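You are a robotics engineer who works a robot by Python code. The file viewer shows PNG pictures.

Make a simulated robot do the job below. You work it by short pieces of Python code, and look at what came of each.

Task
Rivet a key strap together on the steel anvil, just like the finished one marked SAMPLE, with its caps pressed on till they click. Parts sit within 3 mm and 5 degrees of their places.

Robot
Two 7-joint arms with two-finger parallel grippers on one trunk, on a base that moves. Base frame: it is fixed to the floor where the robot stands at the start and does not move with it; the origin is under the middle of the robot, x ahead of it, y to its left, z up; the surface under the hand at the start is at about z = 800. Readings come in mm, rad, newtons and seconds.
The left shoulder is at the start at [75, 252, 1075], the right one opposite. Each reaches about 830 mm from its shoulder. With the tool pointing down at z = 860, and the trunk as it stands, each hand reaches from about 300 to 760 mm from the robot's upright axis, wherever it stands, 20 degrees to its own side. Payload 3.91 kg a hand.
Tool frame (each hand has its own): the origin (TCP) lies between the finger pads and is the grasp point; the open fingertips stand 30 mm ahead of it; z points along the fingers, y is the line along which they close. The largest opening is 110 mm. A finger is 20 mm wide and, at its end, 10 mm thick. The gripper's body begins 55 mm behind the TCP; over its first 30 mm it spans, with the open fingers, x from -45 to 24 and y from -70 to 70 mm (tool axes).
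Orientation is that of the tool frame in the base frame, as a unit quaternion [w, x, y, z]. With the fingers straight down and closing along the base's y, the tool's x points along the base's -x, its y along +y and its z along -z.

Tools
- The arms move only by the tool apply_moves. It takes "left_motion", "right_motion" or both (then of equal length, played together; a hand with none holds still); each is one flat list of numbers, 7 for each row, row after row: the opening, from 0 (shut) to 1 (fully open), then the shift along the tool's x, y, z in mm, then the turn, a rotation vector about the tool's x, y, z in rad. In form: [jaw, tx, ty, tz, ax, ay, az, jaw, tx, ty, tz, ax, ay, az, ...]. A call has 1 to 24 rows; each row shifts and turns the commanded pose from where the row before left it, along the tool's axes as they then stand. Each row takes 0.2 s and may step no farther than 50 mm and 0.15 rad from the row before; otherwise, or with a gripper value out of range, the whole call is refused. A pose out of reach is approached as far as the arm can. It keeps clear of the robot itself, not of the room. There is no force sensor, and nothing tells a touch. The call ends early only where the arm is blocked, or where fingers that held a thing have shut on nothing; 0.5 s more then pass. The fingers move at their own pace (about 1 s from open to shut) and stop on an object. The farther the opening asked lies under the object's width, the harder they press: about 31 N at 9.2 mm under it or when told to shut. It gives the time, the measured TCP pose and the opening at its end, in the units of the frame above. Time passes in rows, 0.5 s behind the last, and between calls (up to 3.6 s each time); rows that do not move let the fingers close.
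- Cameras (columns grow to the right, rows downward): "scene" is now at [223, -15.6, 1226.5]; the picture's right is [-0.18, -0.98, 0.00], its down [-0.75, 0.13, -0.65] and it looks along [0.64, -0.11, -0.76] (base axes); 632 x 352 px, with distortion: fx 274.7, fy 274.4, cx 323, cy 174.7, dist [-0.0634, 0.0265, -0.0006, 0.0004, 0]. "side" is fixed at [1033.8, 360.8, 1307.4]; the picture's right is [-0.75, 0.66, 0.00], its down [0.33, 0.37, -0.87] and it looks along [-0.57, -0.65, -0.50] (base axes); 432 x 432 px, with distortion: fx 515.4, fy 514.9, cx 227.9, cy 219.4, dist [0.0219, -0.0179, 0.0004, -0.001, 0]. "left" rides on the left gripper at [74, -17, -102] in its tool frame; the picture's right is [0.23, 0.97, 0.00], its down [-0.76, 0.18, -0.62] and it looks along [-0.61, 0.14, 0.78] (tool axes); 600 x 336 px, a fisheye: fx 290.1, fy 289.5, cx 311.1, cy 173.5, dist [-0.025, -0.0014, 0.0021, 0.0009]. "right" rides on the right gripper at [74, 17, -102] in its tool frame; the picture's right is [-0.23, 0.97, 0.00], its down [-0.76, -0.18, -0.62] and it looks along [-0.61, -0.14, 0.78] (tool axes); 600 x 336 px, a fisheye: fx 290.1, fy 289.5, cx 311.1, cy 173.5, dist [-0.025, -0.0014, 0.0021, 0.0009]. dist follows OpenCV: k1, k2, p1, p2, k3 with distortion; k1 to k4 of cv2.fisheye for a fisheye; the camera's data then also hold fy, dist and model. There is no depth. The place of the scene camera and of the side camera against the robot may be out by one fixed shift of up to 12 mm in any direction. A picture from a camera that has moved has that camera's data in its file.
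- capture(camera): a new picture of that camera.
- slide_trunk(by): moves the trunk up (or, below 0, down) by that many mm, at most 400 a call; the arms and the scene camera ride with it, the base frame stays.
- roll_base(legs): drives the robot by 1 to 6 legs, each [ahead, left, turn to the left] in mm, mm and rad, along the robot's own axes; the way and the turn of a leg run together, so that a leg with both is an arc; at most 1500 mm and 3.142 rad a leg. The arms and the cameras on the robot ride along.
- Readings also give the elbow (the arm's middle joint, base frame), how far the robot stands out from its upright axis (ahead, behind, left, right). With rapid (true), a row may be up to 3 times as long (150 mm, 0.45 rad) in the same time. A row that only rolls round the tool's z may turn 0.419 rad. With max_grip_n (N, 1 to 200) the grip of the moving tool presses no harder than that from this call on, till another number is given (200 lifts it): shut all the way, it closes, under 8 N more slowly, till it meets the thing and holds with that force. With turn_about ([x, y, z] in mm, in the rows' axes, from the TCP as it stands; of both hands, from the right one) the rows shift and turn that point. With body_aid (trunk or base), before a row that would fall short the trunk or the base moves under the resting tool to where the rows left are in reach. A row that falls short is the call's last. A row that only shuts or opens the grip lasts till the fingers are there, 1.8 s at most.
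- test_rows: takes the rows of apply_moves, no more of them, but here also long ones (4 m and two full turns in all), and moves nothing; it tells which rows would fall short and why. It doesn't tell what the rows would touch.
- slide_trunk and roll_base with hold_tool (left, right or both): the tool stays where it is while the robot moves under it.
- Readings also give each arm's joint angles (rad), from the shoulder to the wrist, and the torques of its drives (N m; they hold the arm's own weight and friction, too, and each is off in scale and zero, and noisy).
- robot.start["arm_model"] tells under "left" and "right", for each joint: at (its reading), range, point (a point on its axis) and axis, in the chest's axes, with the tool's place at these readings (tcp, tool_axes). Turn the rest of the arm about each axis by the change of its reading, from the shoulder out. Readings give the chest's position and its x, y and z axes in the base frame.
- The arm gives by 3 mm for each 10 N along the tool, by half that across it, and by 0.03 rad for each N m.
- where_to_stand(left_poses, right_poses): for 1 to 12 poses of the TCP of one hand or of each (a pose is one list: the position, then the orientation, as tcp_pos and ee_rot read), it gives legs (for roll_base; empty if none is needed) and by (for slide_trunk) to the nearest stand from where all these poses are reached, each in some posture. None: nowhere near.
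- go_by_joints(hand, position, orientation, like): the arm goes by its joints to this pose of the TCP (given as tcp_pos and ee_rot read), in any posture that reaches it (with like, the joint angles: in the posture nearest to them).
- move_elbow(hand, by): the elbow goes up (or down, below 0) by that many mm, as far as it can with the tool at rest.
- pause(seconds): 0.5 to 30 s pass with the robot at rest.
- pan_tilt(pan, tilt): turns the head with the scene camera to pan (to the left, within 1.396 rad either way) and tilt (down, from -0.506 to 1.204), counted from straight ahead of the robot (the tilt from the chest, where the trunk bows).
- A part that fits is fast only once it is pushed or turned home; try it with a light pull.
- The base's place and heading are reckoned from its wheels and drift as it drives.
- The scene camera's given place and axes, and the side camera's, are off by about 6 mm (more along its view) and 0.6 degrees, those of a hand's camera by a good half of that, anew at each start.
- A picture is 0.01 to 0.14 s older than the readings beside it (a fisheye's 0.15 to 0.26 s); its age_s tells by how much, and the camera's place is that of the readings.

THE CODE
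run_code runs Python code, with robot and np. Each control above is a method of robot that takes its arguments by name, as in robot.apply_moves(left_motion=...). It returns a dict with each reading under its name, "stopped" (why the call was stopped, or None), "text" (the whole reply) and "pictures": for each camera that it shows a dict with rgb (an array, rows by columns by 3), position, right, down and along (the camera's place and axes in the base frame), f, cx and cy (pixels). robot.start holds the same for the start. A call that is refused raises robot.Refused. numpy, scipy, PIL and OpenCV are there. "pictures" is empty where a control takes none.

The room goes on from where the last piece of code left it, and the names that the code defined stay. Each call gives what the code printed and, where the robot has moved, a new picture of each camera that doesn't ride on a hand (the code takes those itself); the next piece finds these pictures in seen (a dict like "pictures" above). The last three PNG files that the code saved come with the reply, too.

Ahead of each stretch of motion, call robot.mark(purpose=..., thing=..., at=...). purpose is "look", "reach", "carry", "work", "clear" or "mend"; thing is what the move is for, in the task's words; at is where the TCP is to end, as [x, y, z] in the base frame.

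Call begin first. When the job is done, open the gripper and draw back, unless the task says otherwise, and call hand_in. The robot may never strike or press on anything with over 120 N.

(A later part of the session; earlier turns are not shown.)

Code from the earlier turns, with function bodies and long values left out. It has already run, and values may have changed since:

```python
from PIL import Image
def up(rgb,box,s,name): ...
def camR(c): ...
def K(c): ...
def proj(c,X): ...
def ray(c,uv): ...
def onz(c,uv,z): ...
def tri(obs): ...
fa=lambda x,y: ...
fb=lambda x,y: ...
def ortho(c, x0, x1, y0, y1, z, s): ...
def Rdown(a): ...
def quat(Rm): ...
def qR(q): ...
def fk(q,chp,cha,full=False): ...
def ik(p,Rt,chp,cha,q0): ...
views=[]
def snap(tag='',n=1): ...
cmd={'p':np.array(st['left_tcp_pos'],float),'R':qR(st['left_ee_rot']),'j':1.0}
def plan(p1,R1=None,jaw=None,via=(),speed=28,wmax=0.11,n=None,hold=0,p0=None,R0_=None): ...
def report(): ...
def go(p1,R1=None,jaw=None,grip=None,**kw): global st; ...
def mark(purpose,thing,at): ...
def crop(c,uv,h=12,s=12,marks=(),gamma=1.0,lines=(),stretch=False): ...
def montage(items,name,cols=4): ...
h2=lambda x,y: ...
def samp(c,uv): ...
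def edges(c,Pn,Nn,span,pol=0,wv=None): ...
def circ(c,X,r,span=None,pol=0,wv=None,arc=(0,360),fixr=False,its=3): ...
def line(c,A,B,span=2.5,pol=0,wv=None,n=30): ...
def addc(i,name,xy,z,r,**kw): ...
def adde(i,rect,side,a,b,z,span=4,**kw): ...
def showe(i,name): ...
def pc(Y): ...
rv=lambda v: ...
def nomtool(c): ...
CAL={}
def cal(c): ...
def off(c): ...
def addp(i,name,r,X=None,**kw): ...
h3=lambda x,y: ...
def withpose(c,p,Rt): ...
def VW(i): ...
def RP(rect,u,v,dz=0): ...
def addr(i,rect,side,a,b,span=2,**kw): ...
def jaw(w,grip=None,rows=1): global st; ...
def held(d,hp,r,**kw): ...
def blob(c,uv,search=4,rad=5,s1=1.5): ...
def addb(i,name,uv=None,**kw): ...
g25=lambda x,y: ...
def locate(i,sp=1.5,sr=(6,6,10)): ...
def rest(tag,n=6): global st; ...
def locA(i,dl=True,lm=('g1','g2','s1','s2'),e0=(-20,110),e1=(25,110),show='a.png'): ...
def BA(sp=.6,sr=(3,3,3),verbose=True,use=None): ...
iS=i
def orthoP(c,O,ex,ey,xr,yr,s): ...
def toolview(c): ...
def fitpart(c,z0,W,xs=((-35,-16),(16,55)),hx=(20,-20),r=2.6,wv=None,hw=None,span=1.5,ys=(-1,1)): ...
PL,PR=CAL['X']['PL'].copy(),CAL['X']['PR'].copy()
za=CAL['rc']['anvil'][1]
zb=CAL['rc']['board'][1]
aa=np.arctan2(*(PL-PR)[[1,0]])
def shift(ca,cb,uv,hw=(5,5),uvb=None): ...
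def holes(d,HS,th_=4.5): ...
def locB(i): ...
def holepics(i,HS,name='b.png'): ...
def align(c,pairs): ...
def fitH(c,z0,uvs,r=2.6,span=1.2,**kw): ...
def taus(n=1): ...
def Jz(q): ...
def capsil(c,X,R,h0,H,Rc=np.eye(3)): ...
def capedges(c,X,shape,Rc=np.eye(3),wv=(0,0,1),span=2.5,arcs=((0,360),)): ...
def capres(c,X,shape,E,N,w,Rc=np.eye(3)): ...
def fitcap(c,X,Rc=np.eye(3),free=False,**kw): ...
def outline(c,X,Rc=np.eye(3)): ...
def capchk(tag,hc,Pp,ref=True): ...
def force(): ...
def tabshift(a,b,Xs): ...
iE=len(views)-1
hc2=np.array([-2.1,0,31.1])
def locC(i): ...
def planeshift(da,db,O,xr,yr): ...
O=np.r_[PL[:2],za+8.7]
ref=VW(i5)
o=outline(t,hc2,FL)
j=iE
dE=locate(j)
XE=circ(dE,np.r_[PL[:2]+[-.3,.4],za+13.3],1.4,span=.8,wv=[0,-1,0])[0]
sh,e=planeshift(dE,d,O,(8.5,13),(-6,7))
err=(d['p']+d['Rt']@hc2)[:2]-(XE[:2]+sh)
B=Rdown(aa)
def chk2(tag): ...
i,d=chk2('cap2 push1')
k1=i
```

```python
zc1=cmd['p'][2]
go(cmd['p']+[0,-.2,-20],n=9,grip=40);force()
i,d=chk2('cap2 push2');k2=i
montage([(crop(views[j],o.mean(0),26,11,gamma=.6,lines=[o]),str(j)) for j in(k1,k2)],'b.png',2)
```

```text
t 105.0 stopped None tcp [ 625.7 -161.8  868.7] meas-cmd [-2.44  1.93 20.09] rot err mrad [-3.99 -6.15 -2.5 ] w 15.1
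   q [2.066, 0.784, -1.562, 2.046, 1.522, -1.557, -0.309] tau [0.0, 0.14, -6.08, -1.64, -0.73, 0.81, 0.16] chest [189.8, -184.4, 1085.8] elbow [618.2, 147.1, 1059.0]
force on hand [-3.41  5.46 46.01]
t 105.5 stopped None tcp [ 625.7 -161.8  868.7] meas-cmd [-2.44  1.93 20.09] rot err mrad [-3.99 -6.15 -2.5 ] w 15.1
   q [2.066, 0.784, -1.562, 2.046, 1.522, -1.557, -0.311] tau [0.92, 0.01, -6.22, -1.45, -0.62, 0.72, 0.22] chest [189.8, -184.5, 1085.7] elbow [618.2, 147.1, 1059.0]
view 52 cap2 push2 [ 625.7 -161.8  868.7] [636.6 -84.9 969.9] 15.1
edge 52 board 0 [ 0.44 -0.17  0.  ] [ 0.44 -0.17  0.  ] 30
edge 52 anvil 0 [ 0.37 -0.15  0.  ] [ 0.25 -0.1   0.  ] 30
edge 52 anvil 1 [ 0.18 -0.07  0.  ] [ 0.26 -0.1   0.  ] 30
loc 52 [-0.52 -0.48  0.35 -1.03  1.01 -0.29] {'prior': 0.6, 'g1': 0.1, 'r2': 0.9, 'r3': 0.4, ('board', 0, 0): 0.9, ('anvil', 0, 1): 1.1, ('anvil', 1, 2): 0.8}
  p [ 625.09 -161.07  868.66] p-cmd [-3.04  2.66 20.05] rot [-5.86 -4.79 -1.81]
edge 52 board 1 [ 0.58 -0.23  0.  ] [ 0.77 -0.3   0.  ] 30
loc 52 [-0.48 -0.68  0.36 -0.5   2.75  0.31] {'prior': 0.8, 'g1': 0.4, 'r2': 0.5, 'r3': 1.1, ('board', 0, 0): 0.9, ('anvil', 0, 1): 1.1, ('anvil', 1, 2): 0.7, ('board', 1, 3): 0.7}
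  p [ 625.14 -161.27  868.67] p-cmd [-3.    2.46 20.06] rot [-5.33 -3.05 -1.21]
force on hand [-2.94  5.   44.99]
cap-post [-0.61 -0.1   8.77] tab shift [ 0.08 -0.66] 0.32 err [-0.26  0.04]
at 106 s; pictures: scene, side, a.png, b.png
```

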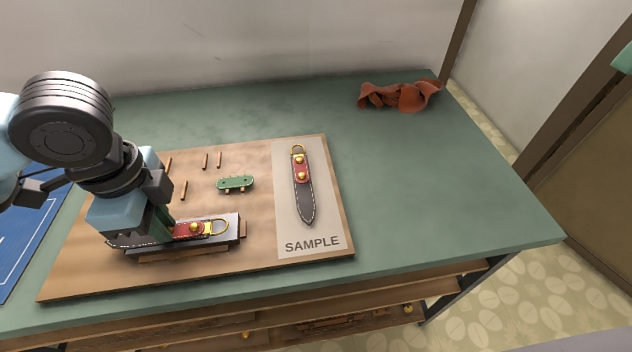

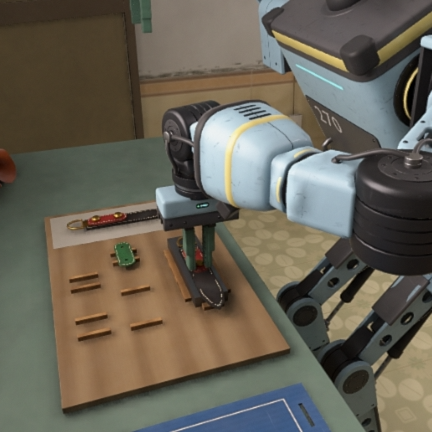

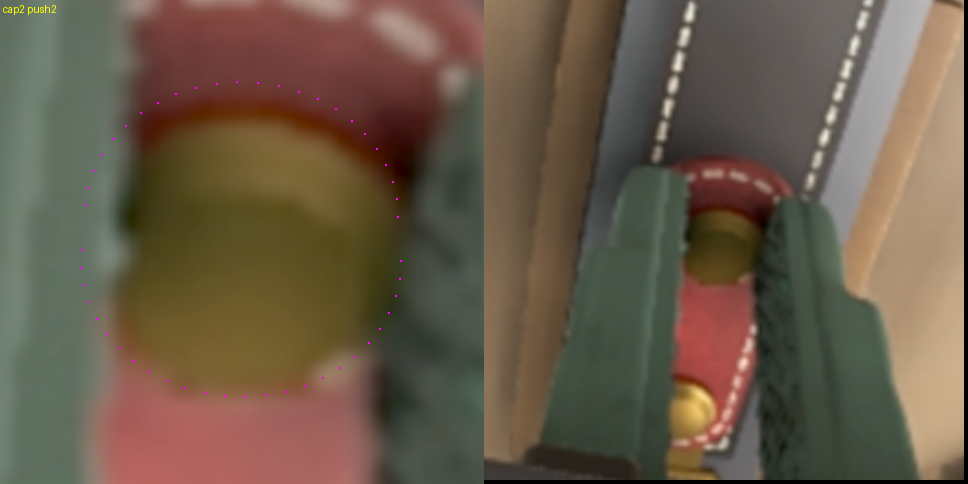

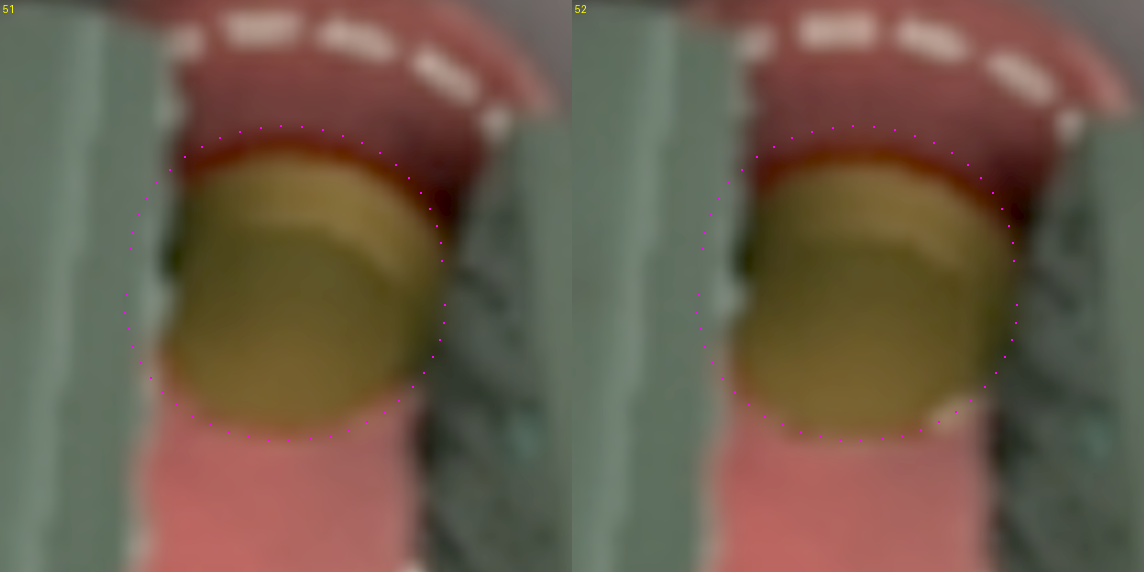

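```python
go(np.r_[cmd['p'][:2]+[.15,0],870.7],n=7)
i,d=chk2('cap2 pull');k3=i
Xs2=[([9,1,31],(8,3)),([-42,2,28],(5,6)),([-53,2,31],(5,3)),([40,-14,35],(3,6)),([40,14,35],(3,6))]
tabshift(k2,k3,Xs2)
montage([(crop(views[j],o.mean(0)+[0,15],50,5,gamma=.6,lines=[o]),str(j)) for j in(k2,k3)],'b.png',2)
```

```text
t 107.3 stopped None tcp [ 626.5 -162.4  870.7] meas-cmd [-1.79  1.33  0.  ] rot err mrad [-0.68 -3.9  -2.5 ] w 15.1
   q [2.07, 0.784, -1.555, 2.053, 1.527, -1.569, -0.302] tau [16.51, 1.43, 6.76, -0.1, 0.23, -0.39, 0.17] chest [192.8, -185.5, 1084.8] elbow [620.5, 148.6, 1062.4]
t 107.8 stopped None tcp [ 626.5 -162.4  870.9] meas-cmd [-1.79  1.33  0.2 ] rot err mrad [-0.68 -3.9  -2.5 ] w 15.1
   q [2.07, 0.784, -1.555, 2.053, 1.527, -1.569, -0.302] tau [16.56, 1.23, 6.73, -0.22, 0.12, -0.37, 0.22] chest [192.8, -185.5, 1084.8] elbow [620.5, 148.6, 1062.4]
view 53 cap2 pull [ 626.5 -162.4  870.9] [637.3 -85.9 973.3] 15.1
edge 53 board 0 [ 0.56 -0.22  0.  ] [ 0.59 -0.23  0.  ] 30
edge 53 anvil 0 [ 0.92 -0.36  0.  ] [ 0.8  -0.31  0.  ] 30
edge 53 anvil 1 [ 1.14 -0.44  0.  ] [ 1.09 -0.43  0.  ] 30
loc 53 [-0.94  0.22 -0.86  0.85 -0.98  0.21] {'prior': 0.9, 'g1': 0.4, 'r2': 0.9, 'r3': 0.3, ('board', 0, 0): 0.8, ('anvil', 0, 1): 1.1, ('anvil', 1, 2): 0.9}
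  p [ 625.08 -161.    870.61] p-cmd [-3.21  2.73 -0.09] rot [-0.19 -2.84  0.08]
edge 53 board 1 [ 0.49 -0.19  0.  ] [ 0.72 -0.28  0.  ] 30
loc 53 [-0.9   0.04 -0.86  1.26  0.63  0.75] {'prior': 0.9, 'g1': 0.4, 'r2': 0.7, 'r3': 1.0, ('board', 0, 0): 0.9, ('anvil', 0, 1): 1.2, ('anvil', 1, 2): 0.9, ('board', 1, 3): 0.7}
  p [ 625.12 -161.17  870.61] p-cmd [-3.16  2.56 -0.09] rot [ 0.22 -1.23  0.61]
force on hand [ 0.02 -0.43  0.15]
cap-post [-0.68  0.17 10.7 ] tab shift [ 0.05 -1.87] 0.43 err [-0.29  1.52]
[9, 1, 31] seen [0.78 0.97] 0.23 if it stayed [ 0.17 -1.24]
[-42, 2, 28] seen [ 0.26 -1.32] 0.12 if it stayed [ 0.14 -1.6 ]
[-53, 2, 31] seen [-0.15 -1.2 ] 0.15 if it stayed [ 0.14 -1.52]
[40, -14, 35] seen [0.26 0.82] 0.21 if it stayed [ 0.52 -0.55]
[40, 14, 35] seen [0.29 0.85] 0.22 if it stayed [-0.26 -0.58]
at 108 s; pictures: scene, side, a.png, b.png
```

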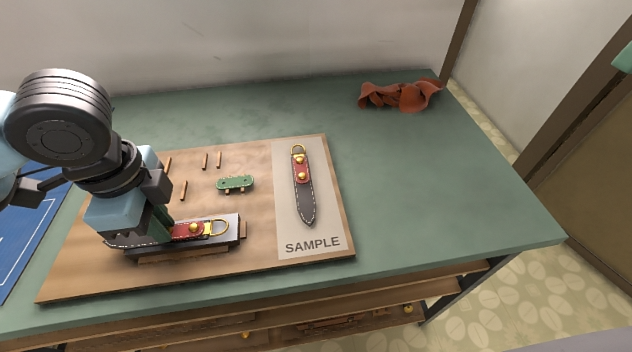

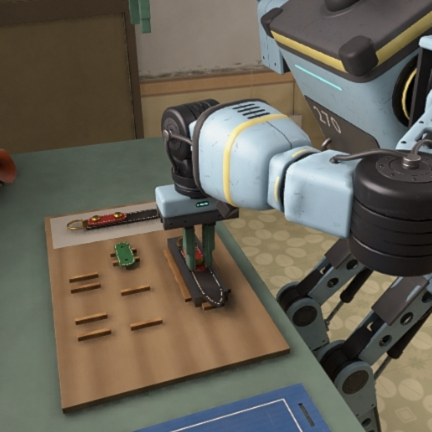

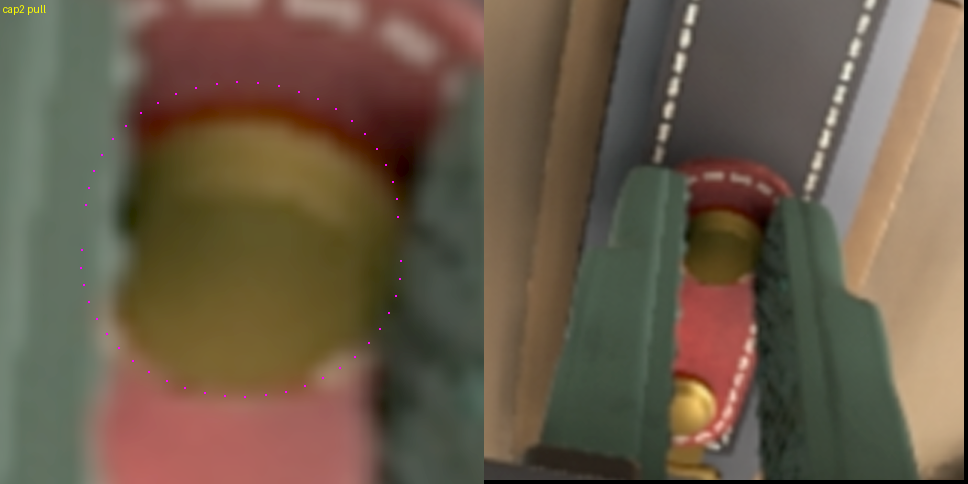

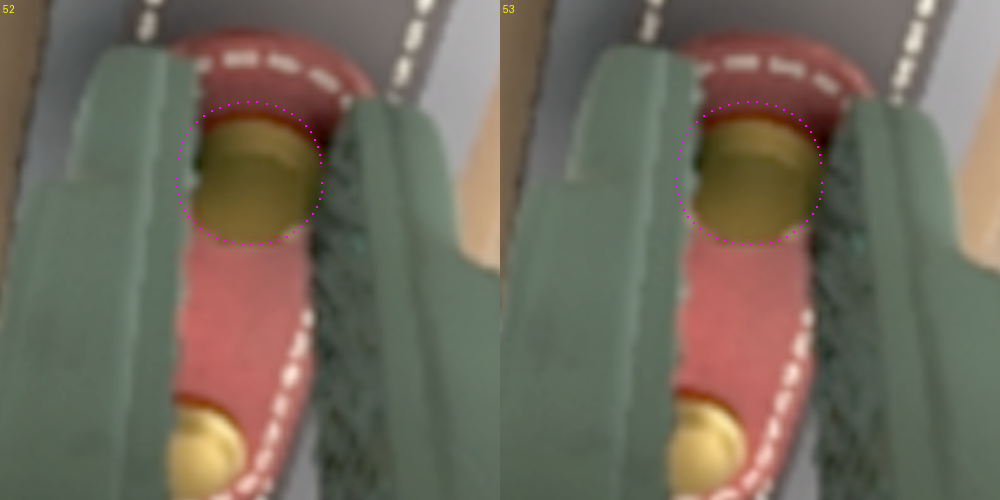

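```python
go(np.r_[cmd['p'][:2]+[.25,0],868.7],n=3)
i,d=chk2('cap2 back');k4=i;tabshift(k2,k4,Xs2)
assert d['p'][2]<869.7
up_=cmd['p']+[0,0,95]
mark('clear','key strap',up_)
jaw(27)
go(up_,jaw=70,speed=25)
i=rest('done');d=VW(i);iF=i
up(d['rgb'],(150,0,500,200),4,'a.png')
S=robot.capture(camera='scene')['pictures']['scene'];D=robot.capture(camera='side')['pictures']['side']
up(S['rgb'],(80,125,360,285),5,'b.png');up(D['rgb'],(45,185,265,335),6,'c.png')
```

```text
t 108.6 stopped None tcp [ 627.2 -162.4  869.8] meas-cmd [-1.34  1.33  1.1 ] rot err mrad [-0.68 -3.9  -2.5 ] w 15.1
   q [2.066, 0.782, -1.557, 2.049, 1.524, -1.566, -0.304] tau [15.39, 0.29, 6.19, -0.77, -0.04, -0.25, 0.16] chest [192.7, -185.5, 1084.9] elbow [619.1, 146.7, 1061.0]
t 109.1 stopped None tcp [ 627.2 -162.5  869.8] meas-cmd [-1.34  1.23  1.1 ] rot err mrad [-0.68 -3.9  -2.5 ] w 15.1
   q [2.066, 0.782, -1.557, 2.049, 1.524, -1.567, -0.304] tau [15.66, 0.48, 6.06, 0.02, 0.02, -0.31, 0.17] chest [192.7, -185.5, 1084.8] elbow [619.1, 146.7, 1061.0]
view 54 cap2 back [ 627.2 -162.5  869.8] [636.9 -85.9 972.3] 15.1
edge 54 board 0 [-0.61  0.24  0.  ] [-0.89  0.35  0.  ] 30
edge 54 anvil 0 [-0.37  0.14  0.  ] [-0.56  0.22  0.  ] 30
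edge 54 anvil 1 [-0.06  0.02  0.  ] [-0.11  0.04  0.  ] 30
loc 54 [ 0.24 -0.37 -1.15 -1.56 -0.48 -1.38] {'prior': 0.9, 'g1': 0.2, 'r2': 0.8, 'r3': 0.3, ('board', 0, 0): 0.8, ('anvil', 0, 1): 1.0, ('anvil', 1, 2): 0.8}
  p [ 626.01 -161.42  869.18] p-cmd [-2.53  2.31  0.48] rot [-0.81 -2.6   0.11]
edge 54 board 1 [ 0.54 -0.21  0.  ] [ 0.78 -0.31  0.  ] 30
loc 54 [ 0.28 -0.56 -1.14 -1.08  1.2  -0.78] {'prior': 0.9, 'g1': 0.4, 'r2': 0.5, 'r3': 1.0, ('board', 0, 0): 0.9, ('anvil', 0, 1): 1.1, ('anvil', 1, 2): 0.9, ('board', 1, 3): 0.7}
  p [ 626.05 -161.61  869.19] p-cmd [-2.48  2.12  0.49] rot [-0.33 -0.91  0.7 ]
force on hand [-0.22 -0.04  2.61]
cap-post [ 0.24 -0.29  9.28] tab shift [ 1.01 -1.31] 0.31 err [-0.33  0.51]
[9, 1, 31] seen [0.3 0.3] 0.17 if it stayed [-1.63 -0.58]
[-42, 2, 28] seen [-0.63 -0.35] 0.17 if it stayed [-1.52 -0.49]
[-53, 2, 31] seen [-0.43 -0.  ] 0.14 if it stayed [-1.47 -0.43]
[40, -14, 35] seen [1.23 0.04] 0.13 if it stayed [-1.54 -0.45]
[40, 14, 35] seen [0.87 0.74] 0.23 if it stayed [-1.71 -0.43]
t 109.7 stopped None tcp [ 626.3 -161.8  868.3] meas-cmd [-2.24  1.93 -0.4 ] rot err mrad [-0.68 -3.9  -2.5 ] w 27.2
   q [2.065, 0.782, -1.557, 2.049, 1.522, -1.566, -0.304] tau [15.97, 0.65, 6.56, -0.29, 0.07, -0.29, 0.19] chest [192.8, -185.5, 1084.8] elbow [619.1, 146.7, 1061.0]
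t 111.5 stopped None tcp [ 627.  -164.2  963.7] meas-cmd [-1.54 -0.47  0.  ] rot err mrad [ 0.38  1.65 -1.38] w 71.1
   q [2.224, 0.766, -1.449, 2.012, 1.726, -1.714, -0.307] tau [16.08, 0.48, 6.68, -1.26, 0.04, -0.23, 0.14] chest [192.5, -184.5, 1085.1] elbow [621.2, 145.9, 1107.9]
t 112.0 stopped None tcp [ 627.  -164.   963.5] meas-cmd [-1.54 -0.27 -0.2 ] rot err mrad [ 0.38  1.65 -1.38] w 71.1
   q [2.224, 0.766, -1.449, 2.012, 1.726, -1.714, -0.307] tau [16.08, 0.58, 6.44, -1.42, 0.1, -0.25, 0.17] chest [192.5, -184.4, 1085.1] elbow [621.2, 145.9, 1107.9]
view 55 done [ 627.  -164.   963.5] [ 638.1  -86.4 1066.6] 71.1
at 112 s; pictures: scene, side, a.png, b.png, c.png
```

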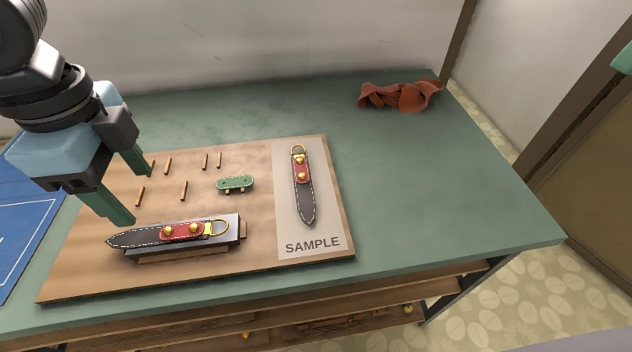

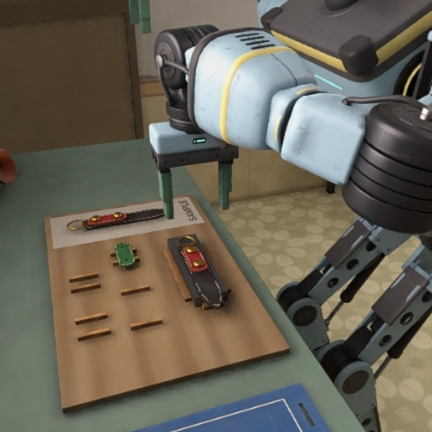

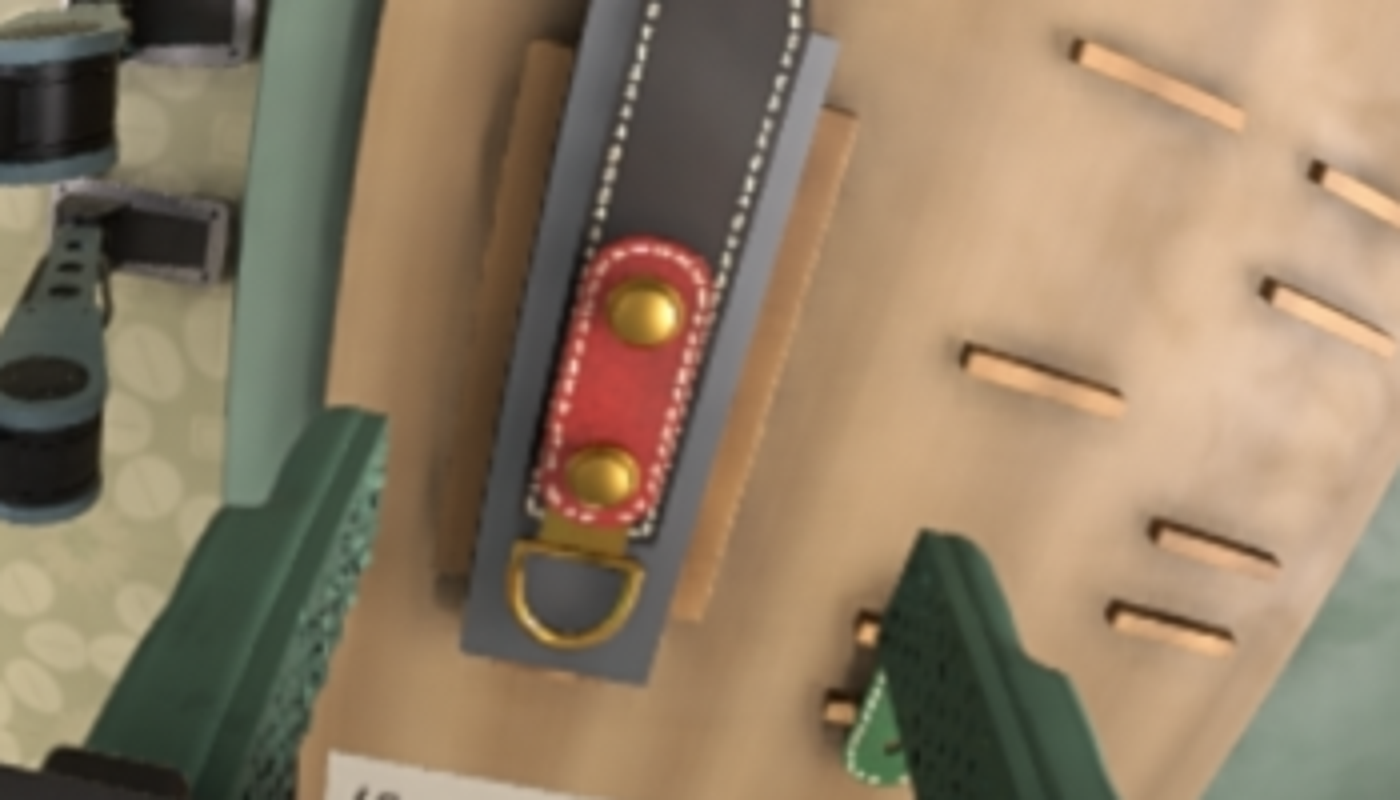

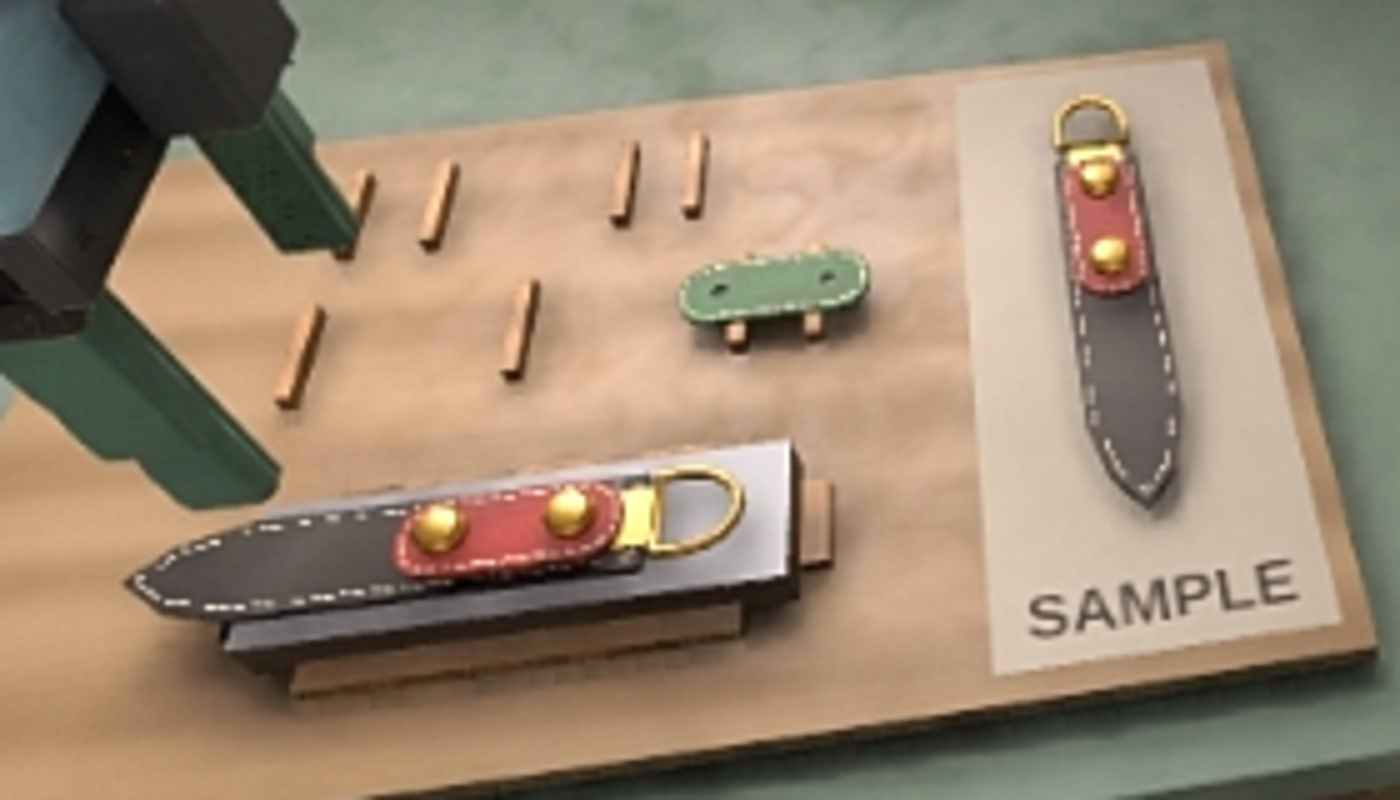

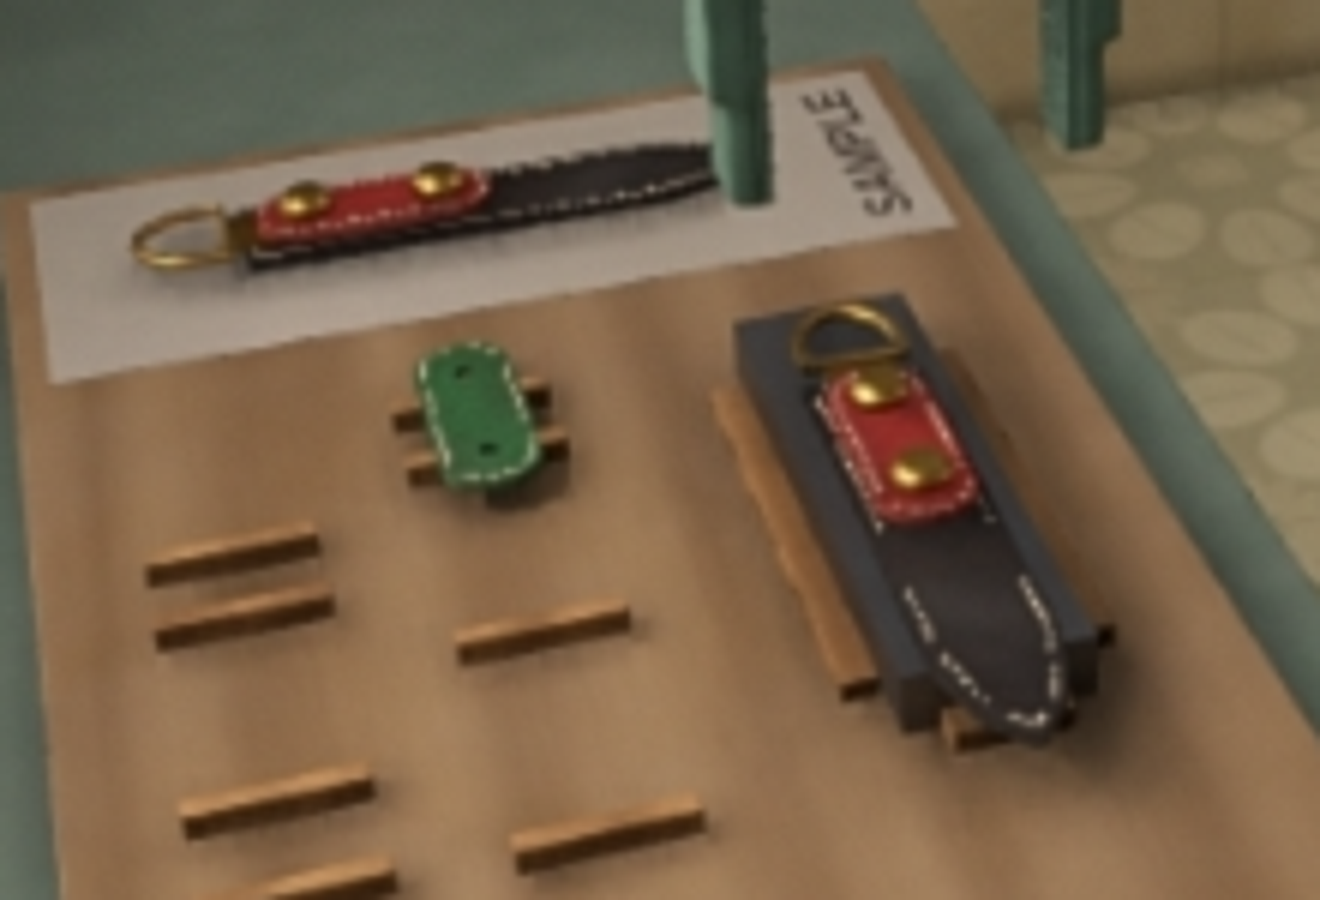

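```python
addr(i,'anvil',0,-20,135,2.5);addr(i,'anvil',1,-20,135,2.5);addr(i,'anvil',2,620,663,3);addr(i,'board',0,40,150,3);[addb(i,n,rad=5) for n in('r2','r3')];d=locate(i)
def capc(c,X): return circ(c,X,7.9,span=2,wv=[.6,-1,.6])[0]
m1=capc(d,np.r_[PL[:2],za+12]);m2=capc(d,np.r_[PR[:2],za+12]);print(m1-CAL['X']['dL'],m2-CAL['X']['dR'])
s=VW(iS);zs=zb+2.2
q1=capc(s,onz(s,h2(*h3(981,186)),zs+12));q2=capc(s,onz(s,h2(*h3(1147,255)),zs+12));print(np.linalg.norm(q1-q2),np.linalg.norm(m1-m2))
ims=[]
for c,a_,b_ in[(s,q1,q2),(d,m1,m2)]:
    e1=(a_-b_)/np.linalg.norm(a_-b_);ims.append(orthoP(c,(a_+b_)/2-[0,0,5.5],e1,np.cross([0,0,-1],e1),(-80,130),(-28,28),6))
Image.fromarray(np.vstack(ims)).save('a.png')
```

```text
edge 55 anvil 0 [-0.51  0.2   0.  ] [-0.57  0.22  0.  ] 30
edge 55 anvil 1 [-0.87  0.34  0.  ] [-0.65  0.25  0.  ] 30
edge 55 anvil 2 [0.34 0.86 0.  ] [0.42 1.08 0.  ] 30
edge 55 board 0 [-0.67  0.26  0.  ] [-0.84  0.33  0.  ] 23
loc 55 [-0.13 -0.61  0.42 -1.78 -3.89 -0.54] {'prior': 0.9, 'r2': 0.4, 'r3': 0.5, ('anvil', 0, 0): 1.6, ('anvil', 1, 1): 1.0, ('anvil', 2, 2): 1.8, ('board', 0, 3): 1.1}
  p [ 626.02 -161.87  964.94] p-cmd [-2.52  1.86  1.24] rot [ 1.54  0.32 -1.37]
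[-0.06  0.17 12.02] [ 0.15  0.24 12.  ]
40.141233972441704 39.7762017330618
at 112 s; pictures: a.png
```

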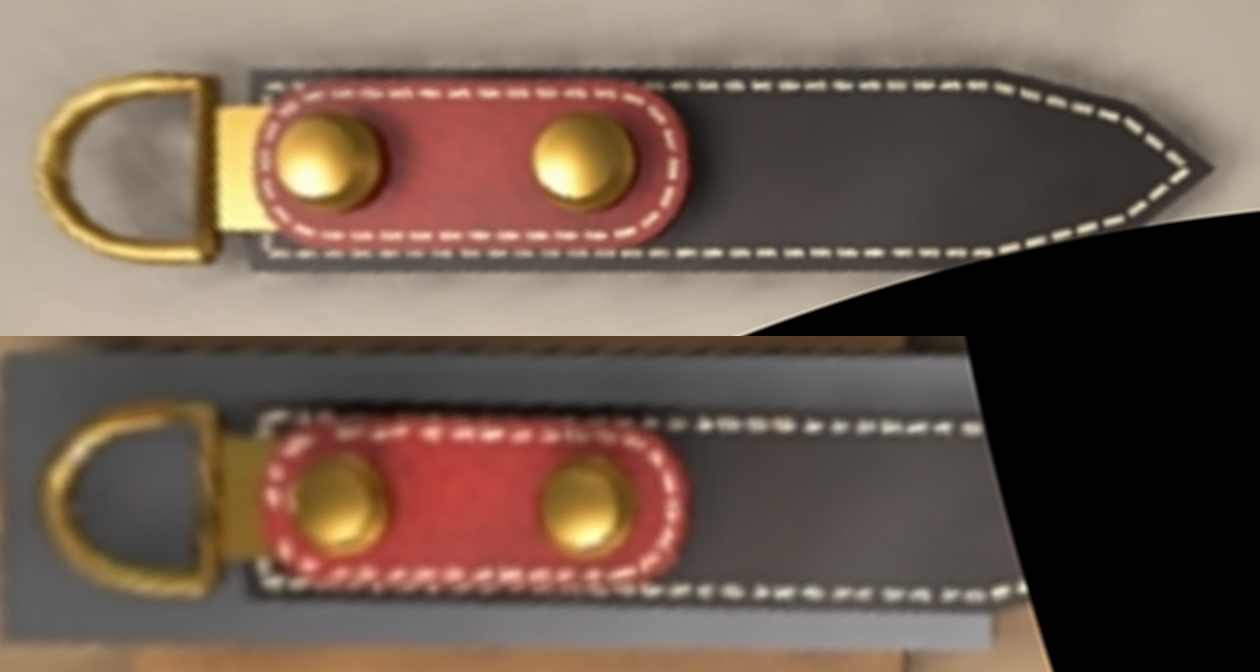

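Request:
hand_in()

```text
Handed in.
```

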